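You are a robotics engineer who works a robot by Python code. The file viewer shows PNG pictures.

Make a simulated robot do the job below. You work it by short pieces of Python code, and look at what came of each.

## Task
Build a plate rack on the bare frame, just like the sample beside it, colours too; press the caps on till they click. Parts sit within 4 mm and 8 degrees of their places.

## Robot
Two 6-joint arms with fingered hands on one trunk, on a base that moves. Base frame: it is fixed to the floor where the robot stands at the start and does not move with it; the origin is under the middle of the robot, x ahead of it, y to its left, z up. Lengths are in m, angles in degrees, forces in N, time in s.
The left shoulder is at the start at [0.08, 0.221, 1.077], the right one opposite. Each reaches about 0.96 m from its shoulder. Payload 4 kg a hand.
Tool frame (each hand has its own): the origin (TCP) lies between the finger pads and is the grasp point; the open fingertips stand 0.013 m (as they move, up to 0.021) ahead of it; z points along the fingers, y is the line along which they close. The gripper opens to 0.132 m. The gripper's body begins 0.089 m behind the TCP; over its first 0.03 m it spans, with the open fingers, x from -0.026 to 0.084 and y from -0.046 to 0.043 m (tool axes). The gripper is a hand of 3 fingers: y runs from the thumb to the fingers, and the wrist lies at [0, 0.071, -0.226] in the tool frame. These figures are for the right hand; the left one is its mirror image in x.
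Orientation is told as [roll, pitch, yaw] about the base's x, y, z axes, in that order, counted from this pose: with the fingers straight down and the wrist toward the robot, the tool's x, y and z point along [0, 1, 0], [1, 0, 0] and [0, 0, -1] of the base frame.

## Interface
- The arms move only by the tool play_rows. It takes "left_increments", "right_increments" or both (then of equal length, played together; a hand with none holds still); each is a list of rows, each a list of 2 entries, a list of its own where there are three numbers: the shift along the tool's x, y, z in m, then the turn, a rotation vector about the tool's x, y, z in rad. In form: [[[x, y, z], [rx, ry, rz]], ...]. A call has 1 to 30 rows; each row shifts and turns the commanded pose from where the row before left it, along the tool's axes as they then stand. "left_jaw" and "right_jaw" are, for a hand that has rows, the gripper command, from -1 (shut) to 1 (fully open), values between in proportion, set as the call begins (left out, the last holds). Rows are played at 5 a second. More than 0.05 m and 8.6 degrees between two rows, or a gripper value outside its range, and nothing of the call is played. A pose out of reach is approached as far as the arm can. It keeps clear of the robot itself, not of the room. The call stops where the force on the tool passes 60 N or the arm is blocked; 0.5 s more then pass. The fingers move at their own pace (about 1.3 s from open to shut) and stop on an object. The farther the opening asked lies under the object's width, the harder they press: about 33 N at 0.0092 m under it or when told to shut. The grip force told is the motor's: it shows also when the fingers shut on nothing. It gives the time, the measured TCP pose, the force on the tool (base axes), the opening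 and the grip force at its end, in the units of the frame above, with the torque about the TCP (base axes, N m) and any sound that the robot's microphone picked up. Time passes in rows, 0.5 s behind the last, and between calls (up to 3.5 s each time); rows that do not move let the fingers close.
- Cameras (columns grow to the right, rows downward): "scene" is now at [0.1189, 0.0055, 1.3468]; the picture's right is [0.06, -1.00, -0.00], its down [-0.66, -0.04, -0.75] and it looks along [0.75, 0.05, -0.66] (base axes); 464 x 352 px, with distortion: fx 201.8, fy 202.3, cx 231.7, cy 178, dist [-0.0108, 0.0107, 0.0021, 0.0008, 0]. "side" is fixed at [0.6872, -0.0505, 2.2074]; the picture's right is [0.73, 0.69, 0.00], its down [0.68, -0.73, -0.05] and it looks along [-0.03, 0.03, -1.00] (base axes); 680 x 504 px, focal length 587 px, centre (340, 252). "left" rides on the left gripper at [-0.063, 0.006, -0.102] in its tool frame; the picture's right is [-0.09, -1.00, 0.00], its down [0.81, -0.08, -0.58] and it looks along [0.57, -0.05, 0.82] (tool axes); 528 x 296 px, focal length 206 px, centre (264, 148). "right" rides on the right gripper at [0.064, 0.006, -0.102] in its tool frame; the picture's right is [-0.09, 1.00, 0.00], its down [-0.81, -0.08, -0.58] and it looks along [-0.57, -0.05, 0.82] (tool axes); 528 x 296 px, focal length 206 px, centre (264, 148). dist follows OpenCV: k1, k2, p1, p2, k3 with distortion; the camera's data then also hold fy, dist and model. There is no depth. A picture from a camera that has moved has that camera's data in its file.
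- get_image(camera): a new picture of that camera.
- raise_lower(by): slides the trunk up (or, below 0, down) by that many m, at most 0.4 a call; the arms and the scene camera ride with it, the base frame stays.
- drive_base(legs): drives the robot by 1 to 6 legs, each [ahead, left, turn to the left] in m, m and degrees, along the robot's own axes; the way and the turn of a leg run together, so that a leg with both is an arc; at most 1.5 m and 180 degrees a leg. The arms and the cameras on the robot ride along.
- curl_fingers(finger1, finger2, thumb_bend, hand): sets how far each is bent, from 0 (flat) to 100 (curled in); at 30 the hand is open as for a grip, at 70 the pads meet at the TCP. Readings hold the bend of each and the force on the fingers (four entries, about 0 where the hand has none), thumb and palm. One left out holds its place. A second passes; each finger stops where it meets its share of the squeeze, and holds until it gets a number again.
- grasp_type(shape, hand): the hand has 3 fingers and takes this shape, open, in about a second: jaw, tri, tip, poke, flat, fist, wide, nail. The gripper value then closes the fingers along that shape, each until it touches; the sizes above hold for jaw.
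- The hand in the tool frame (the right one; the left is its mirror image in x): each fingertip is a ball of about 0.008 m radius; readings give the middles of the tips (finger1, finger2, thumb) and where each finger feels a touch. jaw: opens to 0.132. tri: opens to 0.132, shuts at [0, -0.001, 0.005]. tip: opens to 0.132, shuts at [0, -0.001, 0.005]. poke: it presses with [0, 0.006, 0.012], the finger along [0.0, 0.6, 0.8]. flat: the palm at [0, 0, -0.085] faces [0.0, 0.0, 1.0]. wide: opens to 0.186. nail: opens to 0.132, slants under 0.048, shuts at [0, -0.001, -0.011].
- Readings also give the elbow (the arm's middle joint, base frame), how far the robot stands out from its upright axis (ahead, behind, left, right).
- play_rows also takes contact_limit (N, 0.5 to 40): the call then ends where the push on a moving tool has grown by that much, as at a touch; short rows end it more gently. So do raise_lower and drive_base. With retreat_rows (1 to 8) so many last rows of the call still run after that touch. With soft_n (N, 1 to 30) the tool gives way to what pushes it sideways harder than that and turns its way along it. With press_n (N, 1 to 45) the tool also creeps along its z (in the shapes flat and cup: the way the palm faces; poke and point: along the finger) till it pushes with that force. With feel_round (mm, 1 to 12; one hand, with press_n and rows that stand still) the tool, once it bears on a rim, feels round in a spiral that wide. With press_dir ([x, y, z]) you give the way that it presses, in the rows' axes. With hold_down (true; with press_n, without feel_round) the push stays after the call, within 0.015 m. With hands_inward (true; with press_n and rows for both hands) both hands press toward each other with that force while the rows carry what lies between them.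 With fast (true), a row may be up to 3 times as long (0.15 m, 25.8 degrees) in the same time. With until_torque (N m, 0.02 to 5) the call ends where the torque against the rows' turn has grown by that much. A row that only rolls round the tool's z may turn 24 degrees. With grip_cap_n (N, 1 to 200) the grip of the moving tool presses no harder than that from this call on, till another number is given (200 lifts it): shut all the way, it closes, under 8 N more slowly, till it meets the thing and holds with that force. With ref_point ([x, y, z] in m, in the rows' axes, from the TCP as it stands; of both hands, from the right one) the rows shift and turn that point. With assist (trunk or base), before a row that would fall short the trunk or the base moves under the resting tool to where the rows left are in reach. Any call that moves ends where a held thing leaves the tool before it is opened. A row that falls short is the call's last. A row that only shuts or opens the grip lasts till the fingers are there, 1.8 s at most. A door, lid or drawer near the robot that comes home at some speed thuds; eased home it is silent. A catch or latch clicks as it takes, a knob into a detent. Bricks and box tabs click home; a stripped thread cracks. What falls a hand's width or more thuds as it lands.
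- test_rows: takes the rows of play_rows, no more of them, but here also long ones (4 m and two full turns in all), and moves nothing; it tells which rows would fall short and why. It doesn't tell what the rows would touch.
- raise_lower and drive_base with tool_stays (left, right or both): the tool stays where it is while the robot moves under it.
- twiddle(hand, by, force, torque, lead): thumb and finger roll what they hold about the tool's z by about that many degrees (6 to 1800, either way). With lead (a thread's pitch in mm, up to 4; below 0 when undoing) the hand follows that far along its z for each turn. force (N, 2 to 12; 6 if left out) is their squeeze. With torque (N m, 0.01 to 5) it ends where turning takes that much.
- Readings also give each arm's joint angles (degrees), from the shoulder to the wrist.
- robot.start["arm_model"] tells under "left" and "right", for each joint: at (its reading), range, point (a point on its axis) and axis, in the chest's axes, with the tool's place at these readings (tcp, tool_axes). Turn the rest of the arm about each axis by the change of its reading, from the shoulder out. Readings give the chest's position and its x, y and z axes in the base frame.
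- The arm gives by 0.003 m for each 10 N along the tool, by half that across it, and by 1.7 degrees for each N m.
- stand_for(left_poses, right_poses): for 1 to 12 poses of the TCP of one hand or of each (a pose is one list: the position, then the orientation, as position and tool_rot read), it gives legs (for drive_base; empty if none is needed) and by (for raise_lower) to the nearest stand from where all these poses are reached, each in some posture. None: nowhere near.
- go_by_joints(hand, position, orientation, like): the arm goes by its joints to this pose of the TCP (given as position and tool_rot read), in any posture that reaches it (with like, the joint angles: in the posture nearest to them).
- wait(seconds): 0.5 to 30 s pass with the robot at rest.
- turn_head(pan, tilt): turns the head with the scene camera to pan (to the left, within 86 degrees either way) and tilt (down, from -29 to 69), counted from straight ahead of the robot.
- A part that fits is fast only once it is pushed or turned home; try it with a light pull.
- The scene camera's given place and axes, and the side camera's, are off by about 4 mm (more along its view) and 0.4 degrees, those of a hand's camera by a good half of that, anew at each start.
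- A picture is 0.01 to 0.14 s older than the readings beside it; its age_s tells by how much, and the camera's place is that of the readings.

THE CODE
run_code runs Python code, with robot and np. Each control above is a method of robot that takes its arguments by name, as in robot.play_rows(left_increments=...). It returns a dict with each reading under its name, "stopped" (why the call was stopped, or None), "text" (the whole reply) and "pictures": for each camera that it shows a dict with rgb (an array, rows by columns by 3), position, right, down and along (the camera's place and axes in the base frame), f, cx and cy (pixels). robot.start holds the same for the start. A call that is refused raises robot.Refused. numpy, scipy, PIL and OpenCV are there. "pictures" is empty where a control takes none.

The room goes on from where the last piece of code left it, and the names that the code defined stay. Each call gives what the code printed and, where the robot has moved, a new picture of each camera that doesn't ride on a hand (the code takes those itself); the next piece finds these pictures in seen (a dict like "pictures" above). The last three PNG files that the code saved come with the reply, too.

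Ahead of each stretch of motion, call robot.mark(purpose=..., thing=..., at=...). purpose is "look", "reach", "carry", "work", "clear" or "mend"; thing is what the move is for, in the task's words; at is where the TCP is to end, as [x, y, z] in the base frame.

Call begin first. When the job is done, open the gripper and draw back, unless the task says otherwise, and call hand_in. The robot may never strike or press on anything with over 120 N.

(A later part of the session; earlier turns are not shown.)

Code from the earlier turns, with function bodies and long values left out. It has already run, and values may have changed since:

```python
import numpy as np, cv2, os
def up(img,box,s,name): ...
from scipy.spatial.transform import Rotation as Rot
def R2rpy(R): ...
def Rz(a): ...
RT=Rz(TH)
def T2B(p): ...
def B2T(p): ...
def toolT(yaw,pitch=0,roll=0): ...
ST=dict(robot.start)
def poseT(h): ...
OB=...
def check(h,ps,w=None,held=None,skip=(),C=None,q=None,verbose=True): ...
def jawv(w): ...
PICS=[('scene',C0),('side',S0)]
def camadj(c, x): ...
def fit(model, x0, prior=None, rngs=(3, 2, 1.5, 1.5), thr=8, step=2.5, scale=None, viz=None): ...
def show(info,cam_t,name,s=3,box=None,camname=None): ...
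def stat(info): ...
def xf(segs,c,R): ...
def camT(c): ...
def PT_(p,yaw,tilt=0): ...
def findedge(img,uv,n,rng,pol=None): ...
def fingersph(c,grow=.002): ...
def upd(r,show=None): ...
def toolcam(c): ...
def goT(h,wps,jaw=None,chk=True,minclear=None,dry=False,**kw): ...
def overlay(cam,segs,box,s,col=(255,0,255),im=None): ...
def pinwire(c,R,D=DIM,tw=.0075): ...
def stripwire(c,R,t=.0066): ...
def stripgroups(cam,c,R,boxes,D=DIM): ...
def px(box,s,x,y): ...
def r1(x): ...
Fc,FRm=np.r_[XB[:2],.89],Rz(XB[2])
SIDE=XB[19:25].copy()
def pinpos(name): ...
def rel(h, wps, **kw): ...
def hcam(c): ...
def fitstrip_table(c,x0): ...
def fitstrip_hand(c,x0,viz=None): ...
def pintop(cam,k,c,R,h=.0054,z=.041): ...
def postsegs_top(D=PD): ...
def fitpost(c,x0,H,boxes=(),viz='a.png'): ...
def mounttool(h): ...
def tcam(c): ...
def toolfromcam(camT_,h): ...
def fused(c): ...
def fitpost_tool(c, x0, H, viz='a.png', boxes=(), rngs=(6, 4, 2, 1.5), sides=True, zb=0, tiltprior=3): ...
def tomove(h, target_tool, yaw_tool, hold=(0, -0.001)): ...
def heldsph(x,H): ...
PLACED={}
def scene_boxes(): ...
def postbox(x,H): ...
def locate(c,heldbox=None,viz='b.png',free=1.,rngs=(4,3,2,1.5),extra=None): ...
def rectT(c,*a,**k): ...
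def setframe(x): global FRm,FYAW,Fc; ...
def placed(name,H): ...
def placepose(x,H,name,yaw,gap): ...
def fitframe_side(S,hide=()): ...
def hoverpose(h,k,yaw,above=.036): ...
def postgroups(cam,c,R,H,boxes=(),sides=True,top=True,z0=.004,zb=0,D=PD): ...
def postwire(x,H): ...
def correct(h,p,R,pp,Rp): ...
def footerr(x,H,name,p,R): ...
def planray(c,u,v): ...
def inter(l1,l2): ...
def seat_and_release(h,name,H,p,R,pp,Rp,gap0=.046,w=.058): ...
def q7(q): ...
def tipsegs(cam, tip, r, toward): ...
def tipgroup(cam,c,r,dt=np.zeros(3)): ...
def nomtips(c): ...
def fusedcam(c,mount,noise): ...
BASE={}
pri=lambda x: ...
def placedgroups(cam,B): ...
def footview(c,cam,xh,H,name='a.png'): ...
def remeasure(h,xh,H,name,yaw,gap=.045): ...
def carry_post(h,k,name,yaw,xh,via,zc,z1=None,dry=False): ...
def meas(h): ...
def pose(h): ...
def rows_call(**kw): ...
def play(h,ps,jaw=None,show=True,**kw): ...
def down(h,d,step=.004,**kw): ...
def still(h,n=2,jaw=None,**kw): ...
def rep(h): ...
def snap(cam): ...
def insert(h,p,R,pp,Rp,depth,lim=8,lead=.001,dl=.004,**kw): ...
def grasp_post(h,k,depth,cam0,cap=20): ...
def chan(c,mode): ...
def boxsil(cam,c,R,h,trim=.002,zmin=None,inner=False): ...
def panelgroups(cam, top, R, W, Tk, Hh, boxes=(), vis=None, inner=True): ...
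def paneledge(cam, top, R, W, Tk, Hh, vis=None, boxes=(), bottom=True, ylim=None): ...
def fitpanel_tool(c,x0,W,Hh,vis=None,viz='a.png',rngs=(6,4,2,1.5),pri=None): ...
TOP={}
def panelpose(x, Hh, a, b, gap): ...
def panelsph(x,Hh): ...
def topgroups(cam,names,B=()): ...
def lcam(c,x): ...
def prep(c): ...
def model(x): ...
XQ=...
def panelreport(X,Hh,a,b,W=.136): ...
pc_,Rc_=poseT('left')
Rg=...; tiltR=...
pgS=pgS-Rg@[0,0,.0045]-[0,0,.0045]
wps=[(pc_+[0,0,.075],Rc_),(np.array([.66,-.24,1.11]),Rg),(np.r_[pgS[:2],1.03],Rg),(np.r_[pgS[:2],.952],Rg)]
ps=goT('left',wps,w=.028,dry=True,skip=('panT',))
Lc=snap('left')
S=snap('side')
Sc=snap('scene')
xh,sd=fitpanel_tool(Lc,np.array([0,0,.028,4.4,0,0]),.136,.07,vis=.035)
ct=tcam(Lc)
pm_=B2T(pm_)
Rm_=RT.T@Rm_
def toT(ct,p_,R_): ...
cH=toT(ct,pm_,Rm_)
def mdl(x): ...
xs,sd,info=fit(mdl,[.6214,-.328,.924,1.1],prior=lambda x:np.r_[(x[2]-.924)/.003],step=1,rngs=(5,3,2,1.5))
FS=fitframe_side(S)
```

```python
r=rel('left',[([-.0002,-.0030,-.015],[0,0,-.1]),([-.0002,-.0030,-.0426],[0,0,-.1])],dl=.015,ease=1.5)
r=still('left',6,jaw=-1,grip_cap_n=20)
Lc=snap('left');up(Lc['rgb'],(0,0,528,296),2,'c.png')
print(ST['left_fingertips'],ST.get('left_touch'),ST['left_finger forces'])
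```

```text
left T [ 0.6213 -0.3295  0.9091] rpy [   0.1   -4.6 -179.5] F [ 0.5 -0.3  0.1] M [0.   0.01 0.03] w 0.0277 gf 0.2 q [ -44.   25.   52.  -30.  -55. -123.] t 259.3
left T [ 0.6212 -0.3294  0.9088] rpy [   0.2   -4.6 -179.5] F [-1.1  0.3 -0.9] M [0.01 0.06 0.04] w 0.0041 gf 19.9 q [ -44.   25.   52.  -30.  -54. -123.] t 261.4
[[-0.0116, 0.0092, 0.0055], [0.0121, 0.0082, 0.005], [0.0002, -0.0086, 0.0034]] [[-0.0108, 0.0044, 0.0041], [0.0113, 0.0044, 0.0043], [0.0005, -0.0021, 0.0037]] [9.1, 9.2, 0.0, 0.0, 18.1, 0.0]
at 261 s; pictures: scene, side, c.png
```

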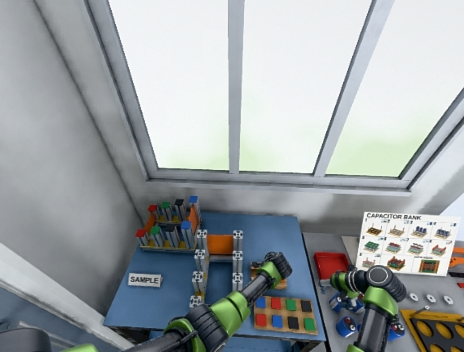

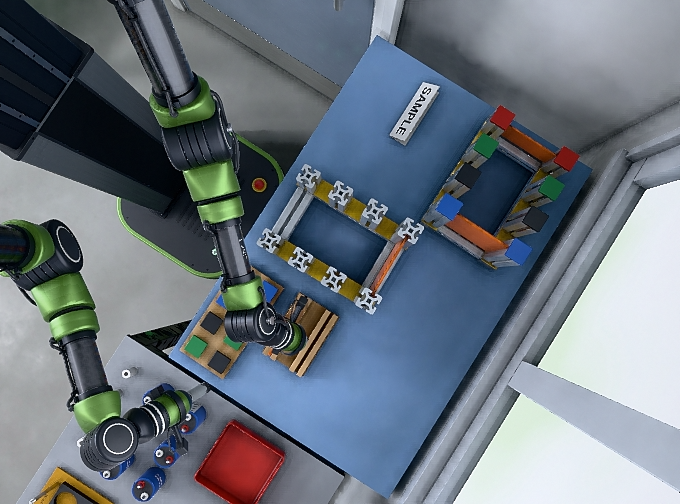

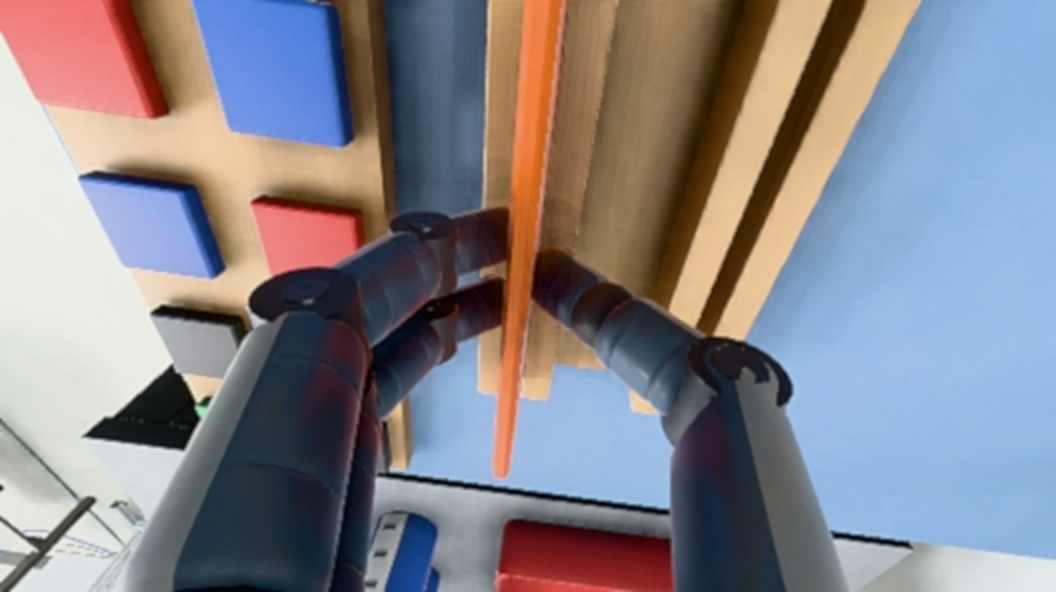

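```python
xh,sd=fitpanel_tool(Lc,np.array([0,.002,-.016,4.4,0,0]),.136,.07,vis=.035);print(xh,sd)
xh0=np.array([-.0005,.0017,-.0160,4.4,0,0.2])
pH,RH=panelpose(xh0,.07,'L1','R1',.010);print(pH,R2rpy(RH))
pc_,Rc_=poseT('left')
OBS=OB.pop('panS')
wps=[(pc_+[0,0,.07],Rc_),(np.array([.56,-.30,1.05]),Rc_),(np.array([.497,-.22,1.07]),RH),(pH+[0,-.01,.025],RH),(pH,RH)]
ps=goT('left',wps,held=panelsph(xh0,.07),dry=True,skip=('holder',),dl=.035)
print(np.round([B2T(p_[0]) for p_ in ps],3))
q_=check('left',[(T2B(pH-[0,0,z]),RT@RH) for z in(0,.03,.06,.09)],w=.028,q=check('left',ps,verbose=False))
```

```text
fit: 99/0.21 76/0.19
[ 0.0024  0.0016 -0.0158 -0.7066 -0.0194 -0.4638] [0.0018 0.0001 0.0007 0.4171 0.6252 0.0567]
[ 0.4917 -0.1075  1.0419] [  -0.0077   -4.4    -178.0668]
rows 14 joint margin (np.float64(22.8), 'j7', 13) max dq 9 q end [ -30.  -14.  122.  -18.  -78. -149.] | clear: held-PR1 10mm@13, held-PL1 10mm@13, held-PR2 13mm@6, held-top 13mm@0, hand-PR3 42mm@0, held-board 48mm@0
[[ 0.621 -0.329  0.917]
 [ 0.621 -0.329  0.943]
 [ 0.618 -0.328  0.975]
 [ 0.602 -0.32   1.001]
 [ 0.582 -0.31   1.025]
 [ 0.561 -0.297  1.046]
 [ 0.54  -0.275  1.056]
 [ 0.52  -0.249  1.063]
 [ 0.502 -0.222  1.068]
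 [ 0.495 -0.191  1.069]
 [ 0.494 -0.157  1.068]
 [ 0.492 -0.126  1.064]
 [ 0.492 -0.111  1.049]
 [ 0.492 -0.107  1.042]]
rows 4 joint margin (np.float64(22.8), 'j7', 0) max dq 5 q end [ -30.  -15.  108.  -20.  -63. -144.] | clear: hand-PR1 39mm@3, hand-frame 39mm@3, hand-PL1 41mm@3, hand-PR2 46mm@3, hand-PL2 48mm@3, hand-top 87mm@3
at 261 s; pictures: a.png
```

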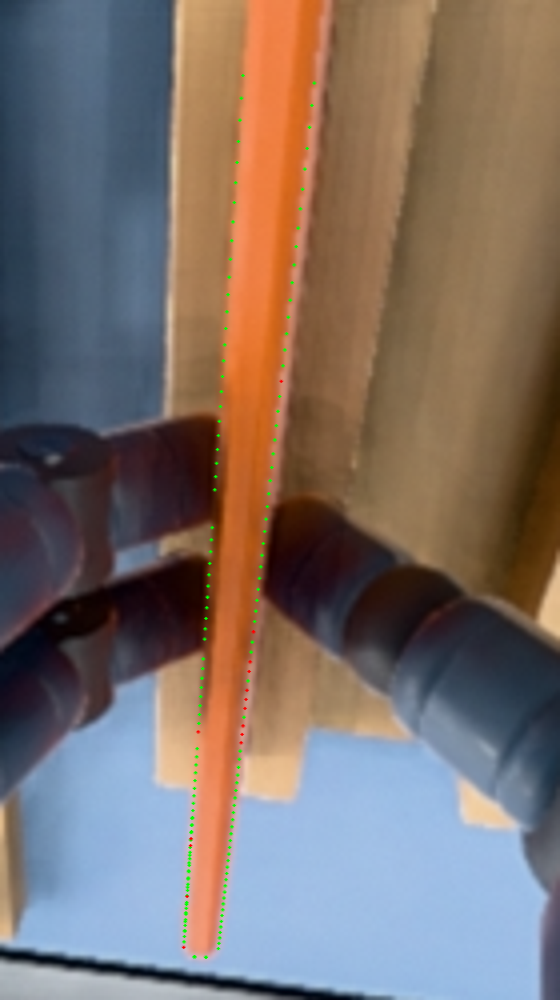

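```python
wps=[(pc_+[0,0,.075],Rc_),(np.array([.555,-.315,1.06]),Rc_),(np.array([.495,-.235,1.075]),RH),(pH+[0,-.01,.028],RH),(pH,RH)]
robot.mark(purpose='carry',thing='short orange panel',at=T2B(pH-[0,0,.09]).tolist())
r=goT('left',wps,held=panelsph(xh0,.07),skip=('holder',),dl=.035)
Lc=snap('left');S=snap('side');Sc=snap('scene');up(Lc['rgb'],(0,0,528,296),2,'c.png');up(Sc['rgb'],(170,240,270,330),8,'b.png');up(S['rgb'],(240,150,350,270),7,'a.png')
```

```text
rows 15 joint margin (np.float64(22.5), 'j4', 12) max dq 8 q end [ -30.  -14.  122.  -18.  -78. -149.] | clear: held-PR1 10mm@14, held-PL1 10mm@14, held-top 13mm@0, held-PR2 29mm@6, hand-PR3 42mm@0, held-board 48mm@0
left T [ 0.492  -0.109   1.0419] rpy [  -0.1   -4.4 -178.1] F [ 0.4 -0.4 -0.8] M [-0.01  0.02  0.05] w 0.0036 gf 20.1 q [ -30.  -14.  122.  -19.  -78. -149.] t 265.7
at 266 s; pictures: scene, side, c.png, b.png, a.png
```

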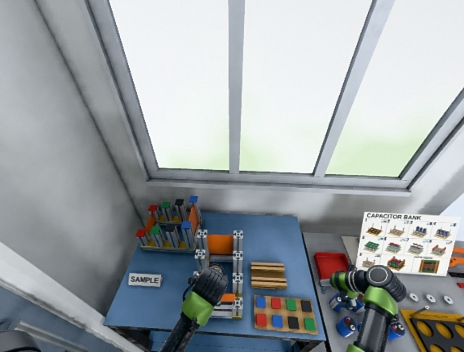

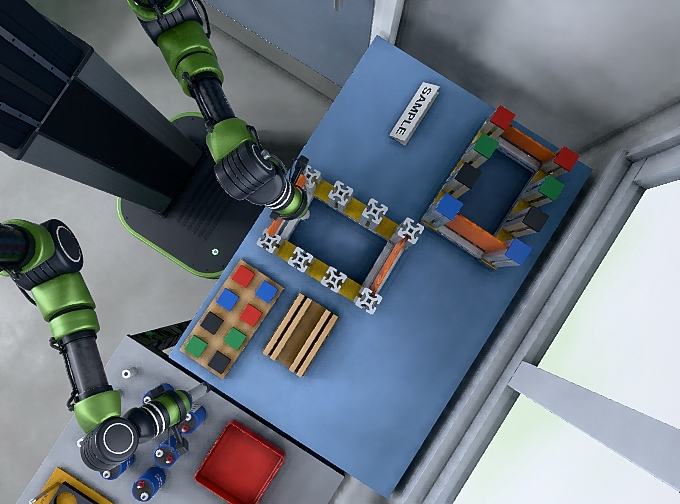

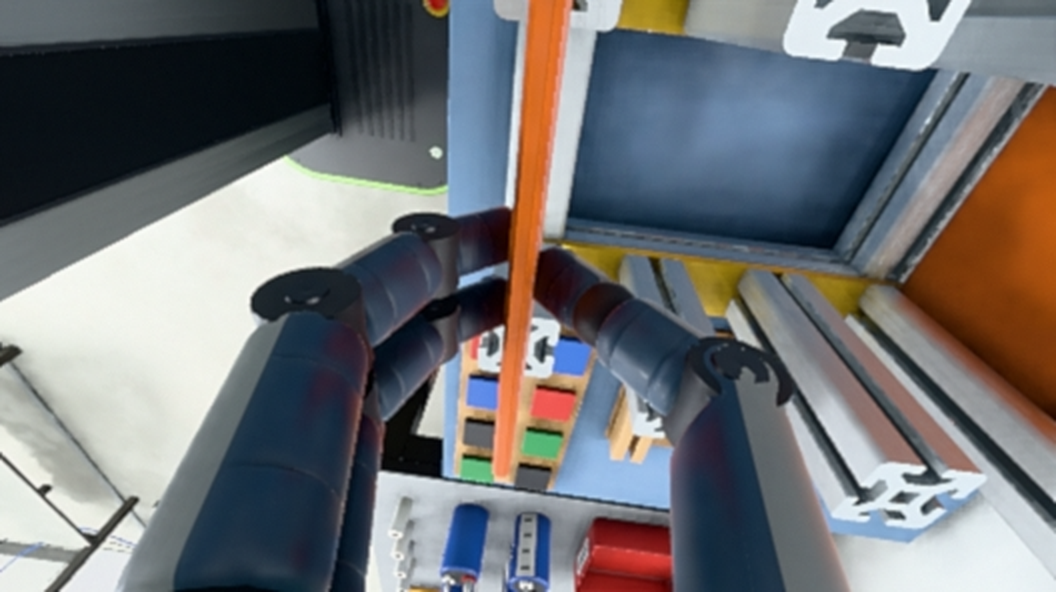

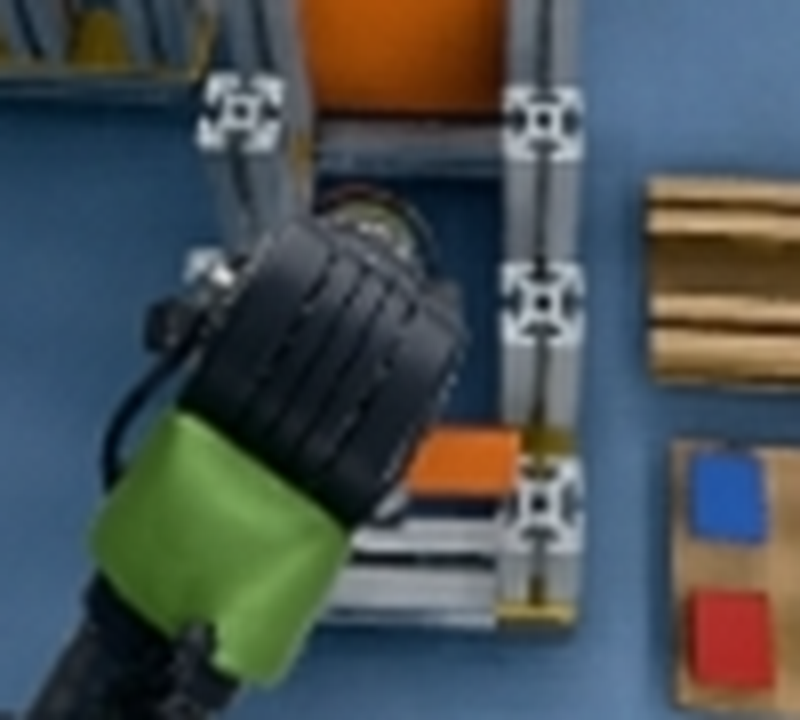

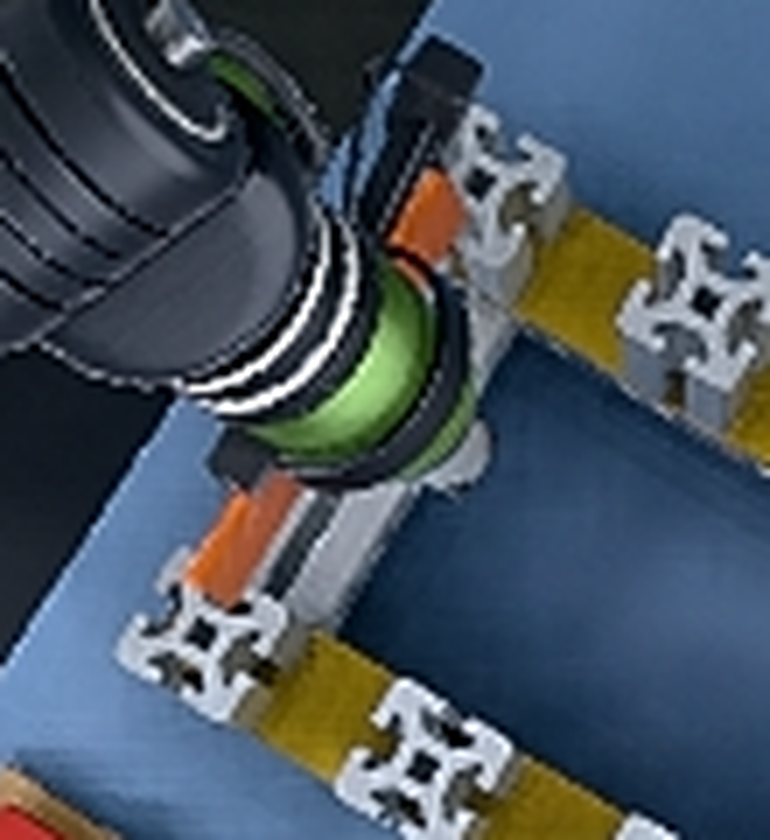

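```python
cSd=camadj(camT(S),SIDE);cSc=camT(Sc);prep(Lc)
for m_ in 'gcr': chan(cSd,m_);chan(cSc,m_)
pm_,Rm_=meas('left');pm_=B2T(pm_);Rm_=RT.T@Rm_
top0=pm_+Rm_@xh0[:3];Hs_=.07
Bx=[(np.r_[TOP[n][:2],.898+PLACED[n]/2],FRm,np.array([.02,.02,PLACED[n]/2])) for n in TOP]
def mdlP(x):
    Rp_=Rot.from_rotvec(np.radians(x[3:6])).as_matrix();t,w=.003,.068
    Bp=[(x[:3]+Rp_@[0,0,-Hs_/2],Rp_,np.array([.0045,.069,Hs_/2+.001]))]
    G=[]
    ch,_,_=lcam(Lc,x[6:12]);cs=camadj(cSd,np.r_[0,0,0,x[12:15]]);cc=camadj(cSc,np.r_[0,0,0,x[15:18]])
    # hand camera
    Sg=[((t,-w+.002,0),(t,w-.004,0)),((-t,-w+.002,0),(-t,w-.004,0))]+[((-t+.001,-w,0),(t-.001,-w,0))]*3
    G.append(dict(cam=ch,segs=xf(Sg,x[:3],Rp_),inside=[Rp_@np.array(v,float) for v in [(-1,0,0),(1,0,0)]+[(0,1,0)]*3],mode='r',thr=10,w=.4))
    G+=topgroups(ch,['L1','R1','L2','R3'],Bp)
    # side camera
    Sg=[((-t,-w+.002,0),(-t,-w+.03,0)),((t,-w+.002,-Hs_),(t,-w+.034,-Hs_)),((-t,w-.018,0),(-t,w-.002,0)),((t,w-.010,-Hs_),(t,w-.002,-Hs_)),((t,-w,-.005),(t,-w,-Hs_+.005)),((t,w,-.005),(t,w,-Hs_+.005))]
    I=[(1,0,0),(-1,0,0),(1,0,0),(-1,0,0),(0,1,0),(0,-1,0)]
    G.append(dict(cam=cs,segs=xf(Sg,x[:3],Rp_),inside=[Rp_@np.array(v,float) for v in I],mode='r',thr=8,w=1.5))
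    G+=topgroups(cs,['R1','R2','R3','R4','L2','L3','L4'],Bp)
    Sg=[((t,-w+.003,0),(t,-w+.042,0)),((-t,-w+.003,-Hs_),(-t,-w+.052,-Hs_)),((-t,-w,-.005),(-t,-w,-Hs_+.005))]
    G.append(dict(cam=cc,segs=xf(Sg,x[:3],Rp_),inside=[Rp_@np.array(v,float) for v in [(-1,0,0),(1,0,0),(0,1,0)]],mode='r',thr=8,w=1.5))
    G+=topgroups(cc,['R1','R2','R3','R4','L3','L4'],Bp)
    return G
x0_=np.r_[top0,0,0,1.8,np.zeros(6),np.zeros(3),XQ[15:18]*0]
def priP(x):
    ch,p_,R_=lcam(Lc,x[6:12]);th=R_.T@(x[:3]-p_)
    return np.r_[x[6:9]/.002,x[9:12]/.3,x[12:15]/.001,x[15:18]/.01,(th[2]+.016)/.0007,(th[0]+.0005)/.001,x[3]/.7,x[4]/3]
XS,sd,info=fit(mdlP,x0_,priP,rngs=(3,2,1.5,1.5),step=1);stat(info);print(XS[:6],sd[:6],XS[6:]);panelreport(XS,.07,'L1','R1')
show(info,cSd,'a.png',8,(245,160,335,260));show(info,cSc,'b.png',10,(200,260,260,325));show(info,BASE[id(Lc)],'c.png',3,(200,0,500,280))
```

```text
fit: 159/0.42 23/0.33 33/0.15 110/0.18 71/0.13 49/0.12 61/0.07 68/0.06 76/0.05 76/0.07 68/0.06 68/0.08 76/0.09 27/0.09 35/0.21 35/0.12 32/0.22 32/0.25 32/0.12 32/0.25
[ 0.4922 -0.1081  1.0579  0.5677 -0.697   1.7575] [0.0001 0.0004 0.0005 0.4385 0.1736 0.0911] [-0.001  -0.0005 -0.0014  0.175   0.0506 -0.0286  0.      0.      0.0001 -0.0011 -0.0002 -0.0027]
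L1 corner off (mm) [ 1.8 -0.4 10.6]
R1 corner off (mm) [ 1.9 -0.5  9.3]
at 266 s; pictures: a.png, b.png, c.png
```

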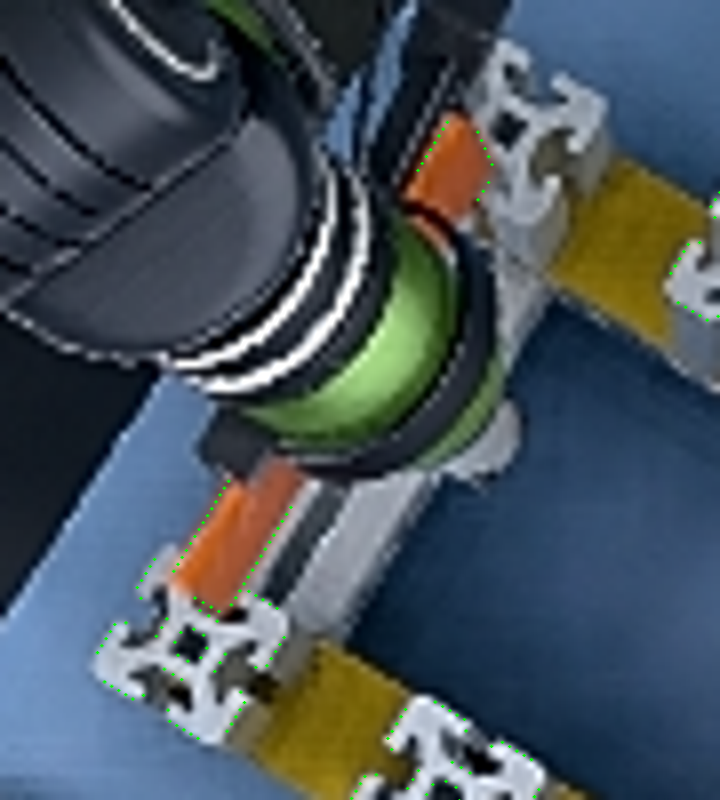

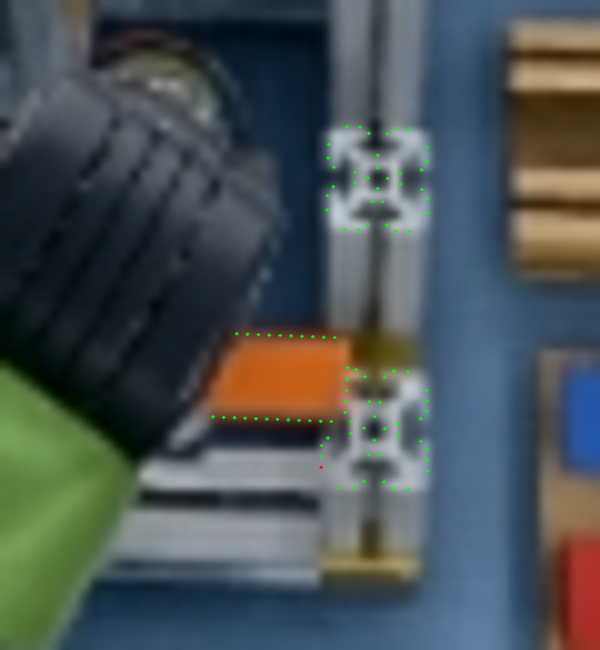

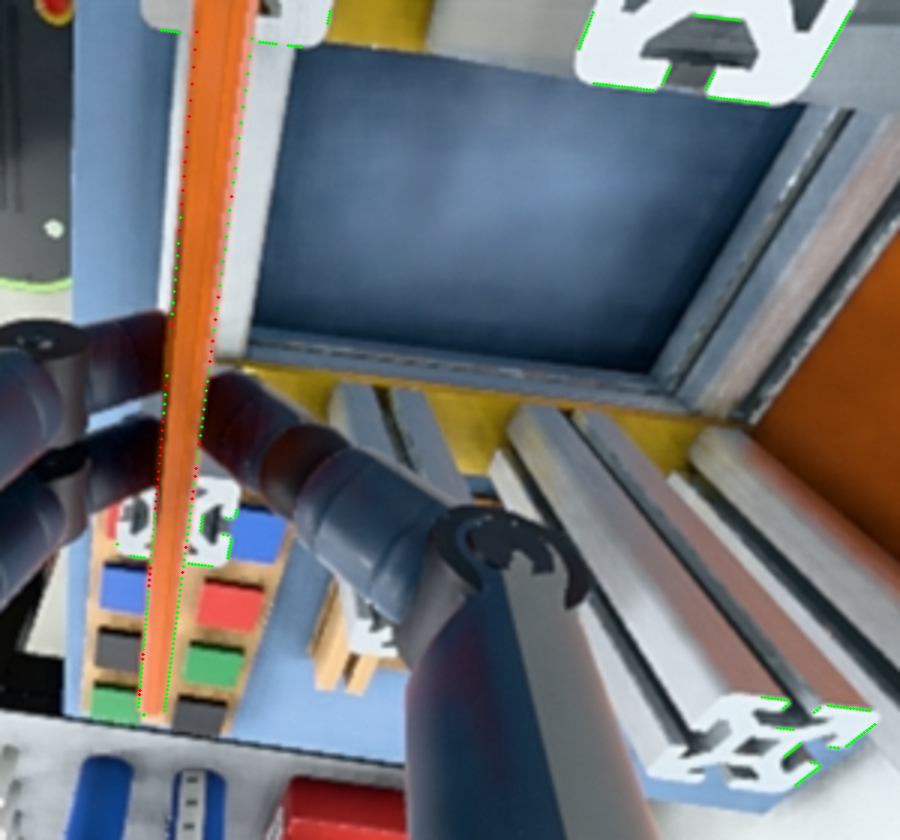

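```python
a=np.array([-.2,.3,0]);rb=np.array([0,0,-.054])
d=np.array([-.0017,.0004,0])-np.cross(np.radians(a),rb);print(d)
r=rel('left',[(d+[0,0,-.003],a),(d+[0,0,-.024],a)],dl=.003,blend=.3,ease=1,contact_limit=3)
if not r['stopped']:
    S=snap('side');Lc=snap('left');up(S['rgb'],(240,150,350,270),7,'a.png');up(Lc['rgb'],(0,0,528,296),2,'c.png')
```

```text
[-0.0014  0.0006  0.    ]
left T [ 0.4902 -0.1069  1.0183] rpy [   0.4   -4.8 -178.1] F [ 0.1 -0.  -0.3] M [-0.    0.04  0.  ] w 0.0036 gf 19.9 q [ -30.  -14.  119.  -18.  -74. -148.] t 268.1
at 268 s; pictures: scene, side, a.png, c.png
```

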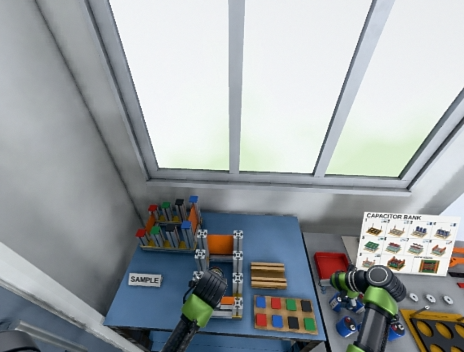

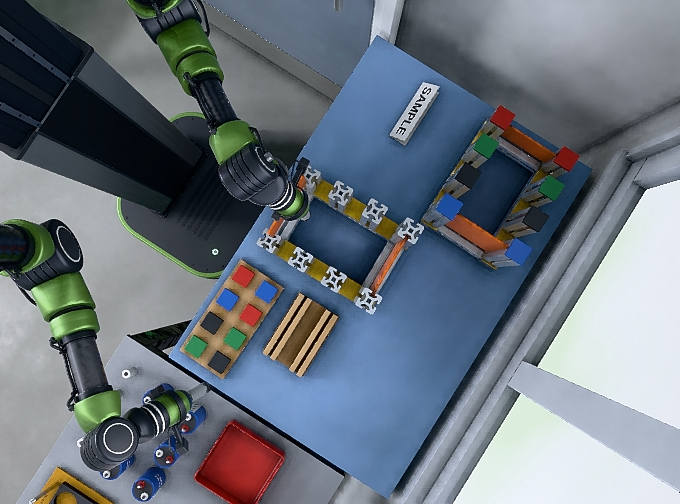

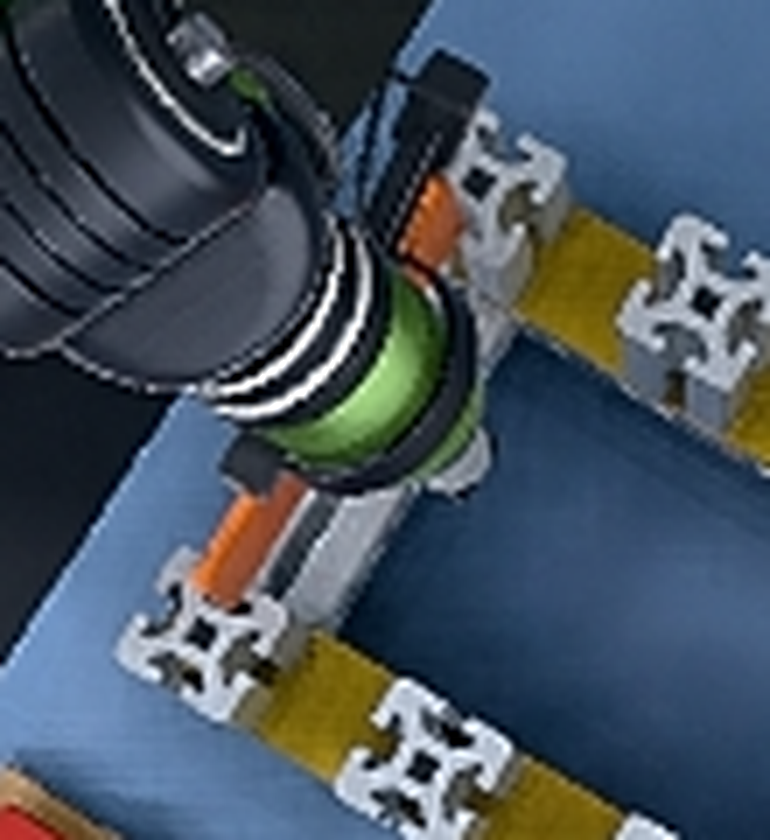

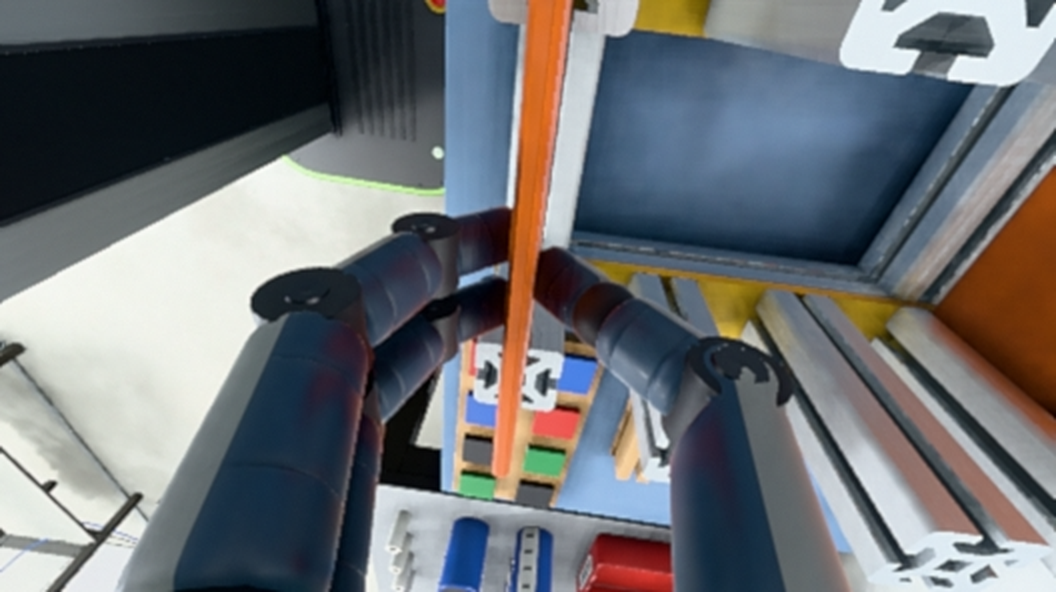

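```python
r=rel('left',[([0,0,-.072],[0,0,0])],dl=.006,ease=1,contact_limit=4)
Lc=snap('left');up(Lc['rgb'],(0,0,528,296),2,'c.png')
```

```text
STOPPED: stopped in row 13 (left hand): the force on the tool changed by as much as was asked; the commanded pose now lies on the row's line, as far along as the tool got
left T [ 0.4903 -0.1077  0.9506] rpy [   0.3   -4.8 -178.1] F [ 0.2  0.1 -0.4] M [0.   0.01 0.  ] w 0.0036 gf 20.1 q [ -30.  -15.  108.  -20.  -64. -144.] t 271.8
at 272 s; pictures: scene, side, c.png
```

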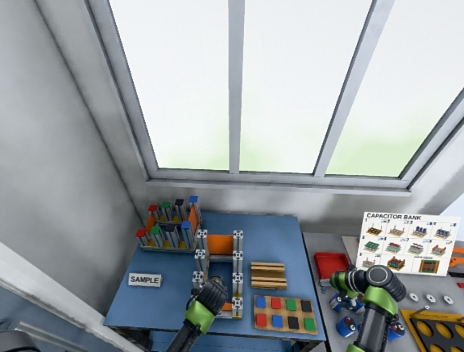

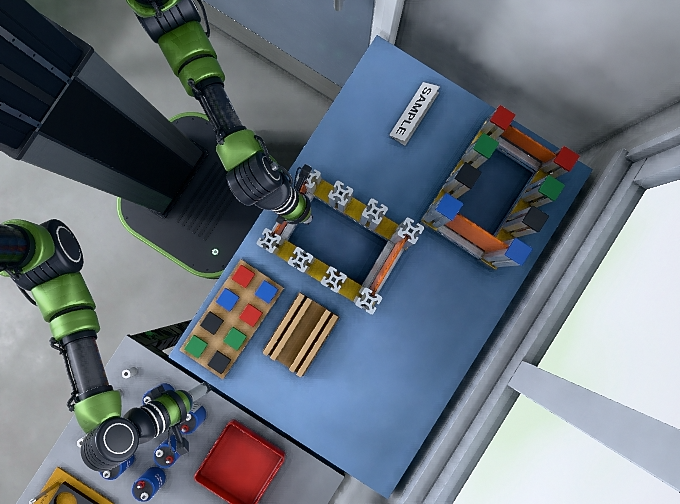

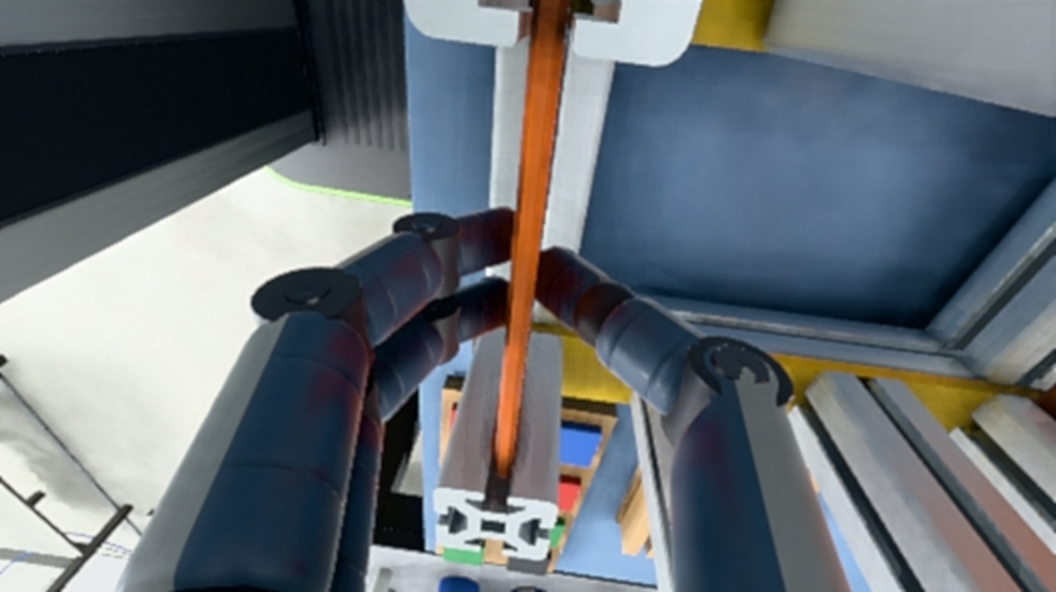

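```python
midS=(TOP['L1'][:2]+TOP['R1'][:2])/2
OB['panS']=(midS[0],midS[1],.003,.068,.898,.968,1.8)
pc_,Rc_=poseT('left')
wps=[(pc_+[0,0,.085],Rc_),(np.array([.48,.02,1.07]),toolT(-165)),(np.array([.50,.19,1.07]),toolT(-135))]
ps=goT('left',wps,w=.028,dry=True,skip=('panS',))
robot.mark(purpose='clear',thing='short orange panel',at=T2B(wps[-1][0]).tolist())
r=still('left',2,jaw=jawv(.028))
r=goT('left',wps,w=.028,skip=('panS',))
S=snap('side');Sc=snap('scene');up(S['rgb'],(170,150,440,390),4,'a.png');up(Sc['rgb'],(130,190,330,345),5,'b.png')
print(fitframe_side(S))
```

```text
rows 12 joint margin (np.float64(12.8), 'j7', 8) max dq 8 q end [  22.  -14.  126.  -15.  -75. -158.] | clear: hand-PR1 39mm@0, hand-PL1 41mm@0, hand-PR2 46mm@0, hand-frame 48mm@0, hand-PL2 48mm@0, hand-PR3 89mm@0
left T [ 0.4897 -0.1081  0.9501] rpy [   0.4   -4.8 -178.1] F [-0.1  0.9 -0.4] M [-0.    0.04 -0.01] w 0.0286 gf 0.2 q [ -30.  -15.  108.  -20.  -64. -144.] t 273.1
rows 12 joint margin (np.float64(12.8), 'j7', 8) max dq 8 q end [  22.  -14.  126.  -15.  -75. -158.] | clear: hand-PR1 39mm@0, hand-PL1 42mm@0, hand-PR2 46mm@0, hand-frame 47mm@0, hand-PL2 48mm@0, hand-PR3 89mm@1
left T [0.4984 0.1896 1.0715] rpy [   0.    -0.1 -135.1] F [-0.4 -0.6  0.8] M [ 0.01 -0.04  0.01] w 0.029 gf 0.0 q [  23.  -14.  127.  -14.  -75. -159.] t 276.0
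fit: 48/0.20 32/0.13 30/0.06
[ 0.6107 -0.1024  1.8364]
at 276 s; pictures: scene, side, a.png, b.png
```

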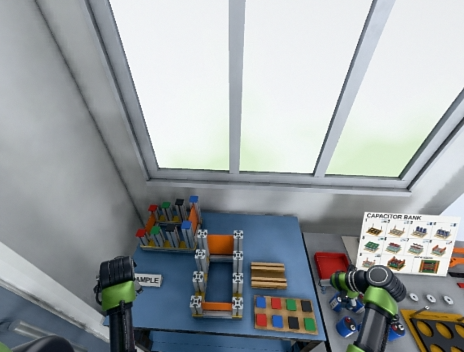

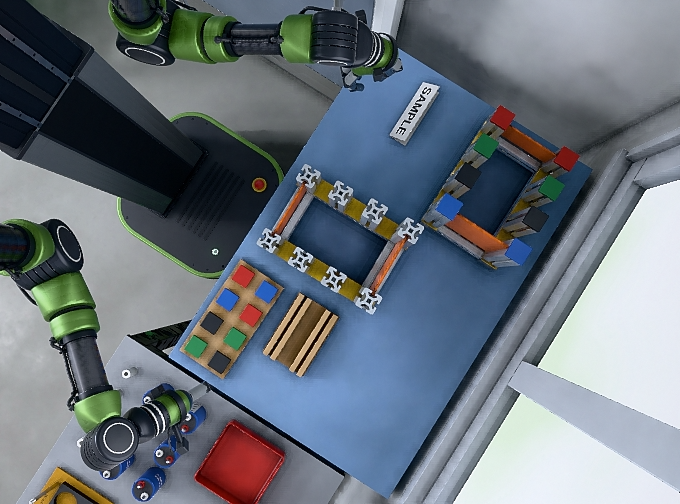

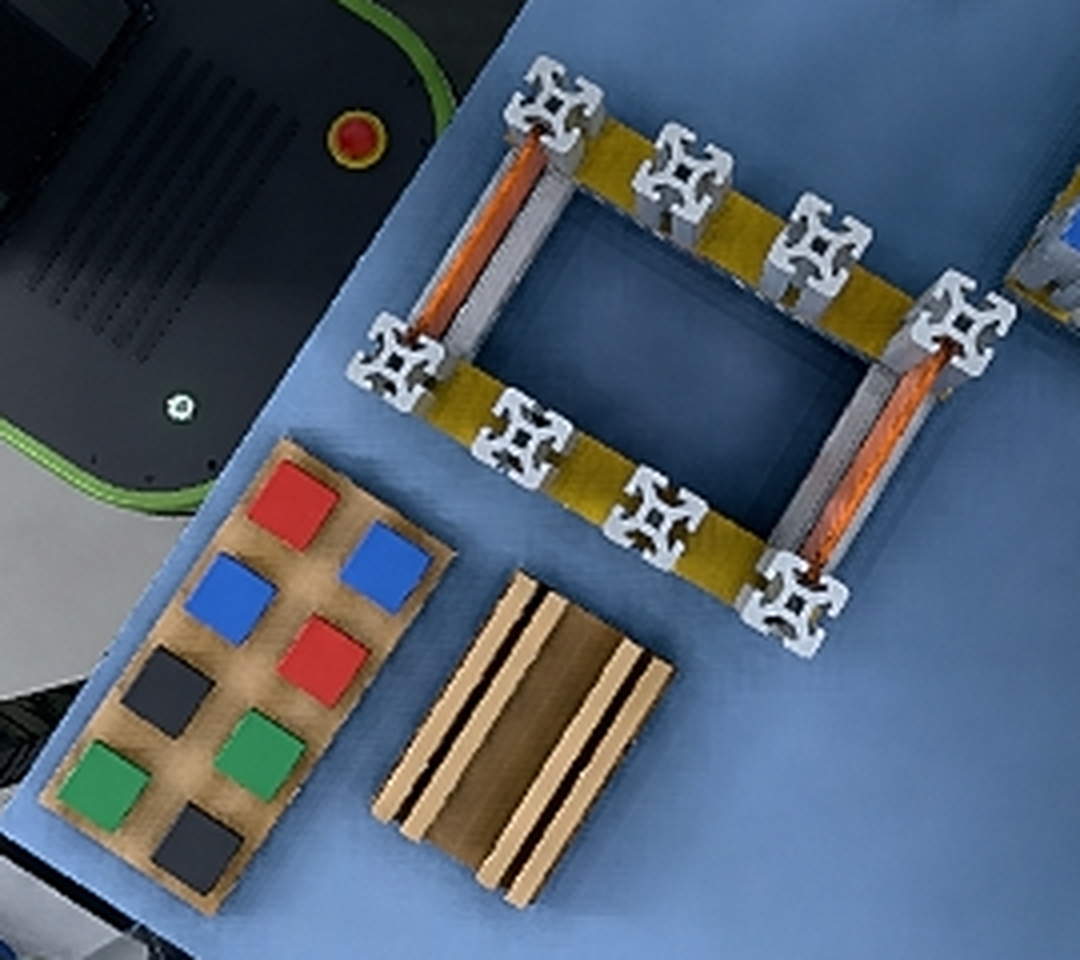

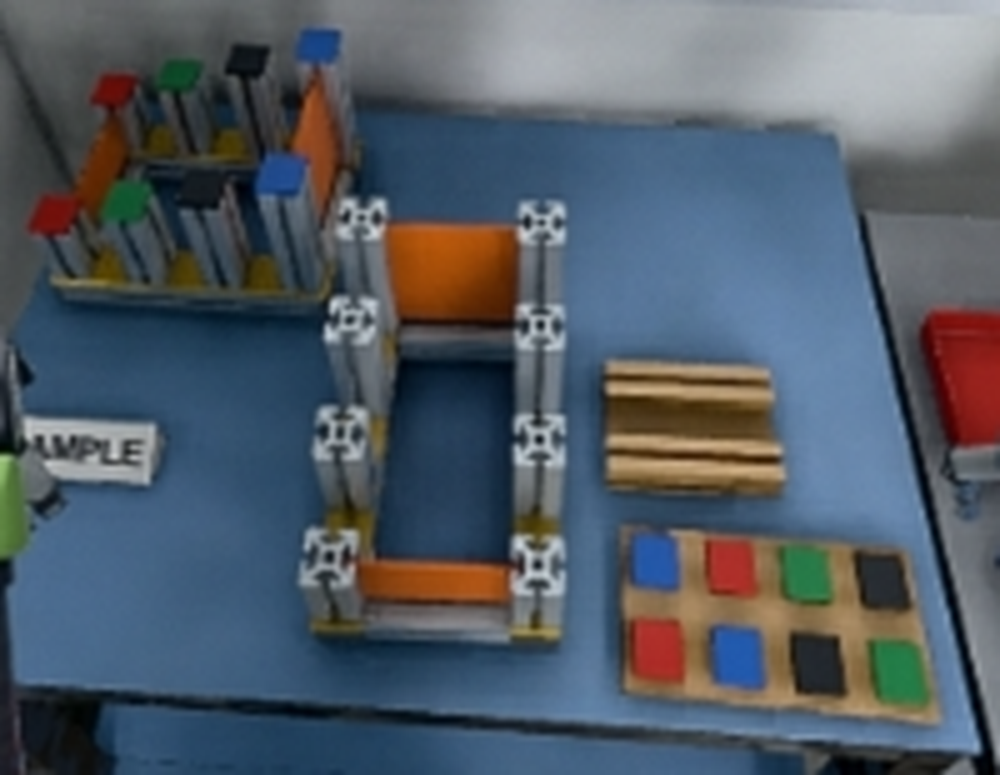

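```python
Ls=[c_[1] for c_ in PICS if c_[0]=='left' and c_[1]['t']>255]
print([(c_['t'],np.round(B2T(c_['tool'][0]),3)) for c_ in Ls])
LA,LB=Ls[0],Ls[1]
up(LA['rgb'],(40,0,230,150),6,'a.png');up(LB['rgb'],(0,0,215,200),5,'b.png')
Rs=[c_[1] for c_ in PICS if c_[0]=='right'];print([(c_['t'],np.round(B2T(c_['tool'][0]),3).tolist()) for c_ in Rs])
```

```text
[(257.8, array([ 0.622, -0.325,  0.952])), (261.4, array([ 0.621, -0.329,  0.909])), (265.7, array([ 0.492, -0.109,  1.042])), (268.1, array([ 0.49 , -0.107,  1.018])), (271.8, array([ 0.49 , -0.108,  0.951]))]
[(155.9, [0.636, -0.469, 1.16]), (158.0, [0.64, -0.466, 1.001]), (159.4, [0.637, -0.467, 0.937]), (160.9, [0.637, -0.467, 0.936]), (166.4, [0.57, -0.025, 1.034]), (167.4, [0.575, -0.021, 1.033]), (177.0, [0.755, -0.474, 1.027]), (178.5, [0.754, -0.471, 0.964]), (180.5, [0.755, -0.472, 0.964]), (185.8, [0.659, -0.018, 1.06]), (185.8, [0.659, -0.018, 1.06]), (194.9, [0.759, -0.356, 1.057]), (196.4, [0.76, -0.354, 1.002]), (198.0, [0.76, -0.354, 1.001]), (202.5, [0.733, -0.016, 1.095]), (202.5, [0.733, -0.016, 1.095]), (211.5, [0.763, -0.287, 1.026]), (212.8, [0.759, -0.283, 0.967]), (214.9, [0.762, -0.283, 0.967]), (219.4, [0.662, -0.18, 1.062]), (219.4, [0.662, -0.18, 1.062]), (228.2, [0.528, -0.545, 1.009]), (238.2, [0.527, -0.544, 1.008])]
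at 276 s; pictures: a.png, b.png
```

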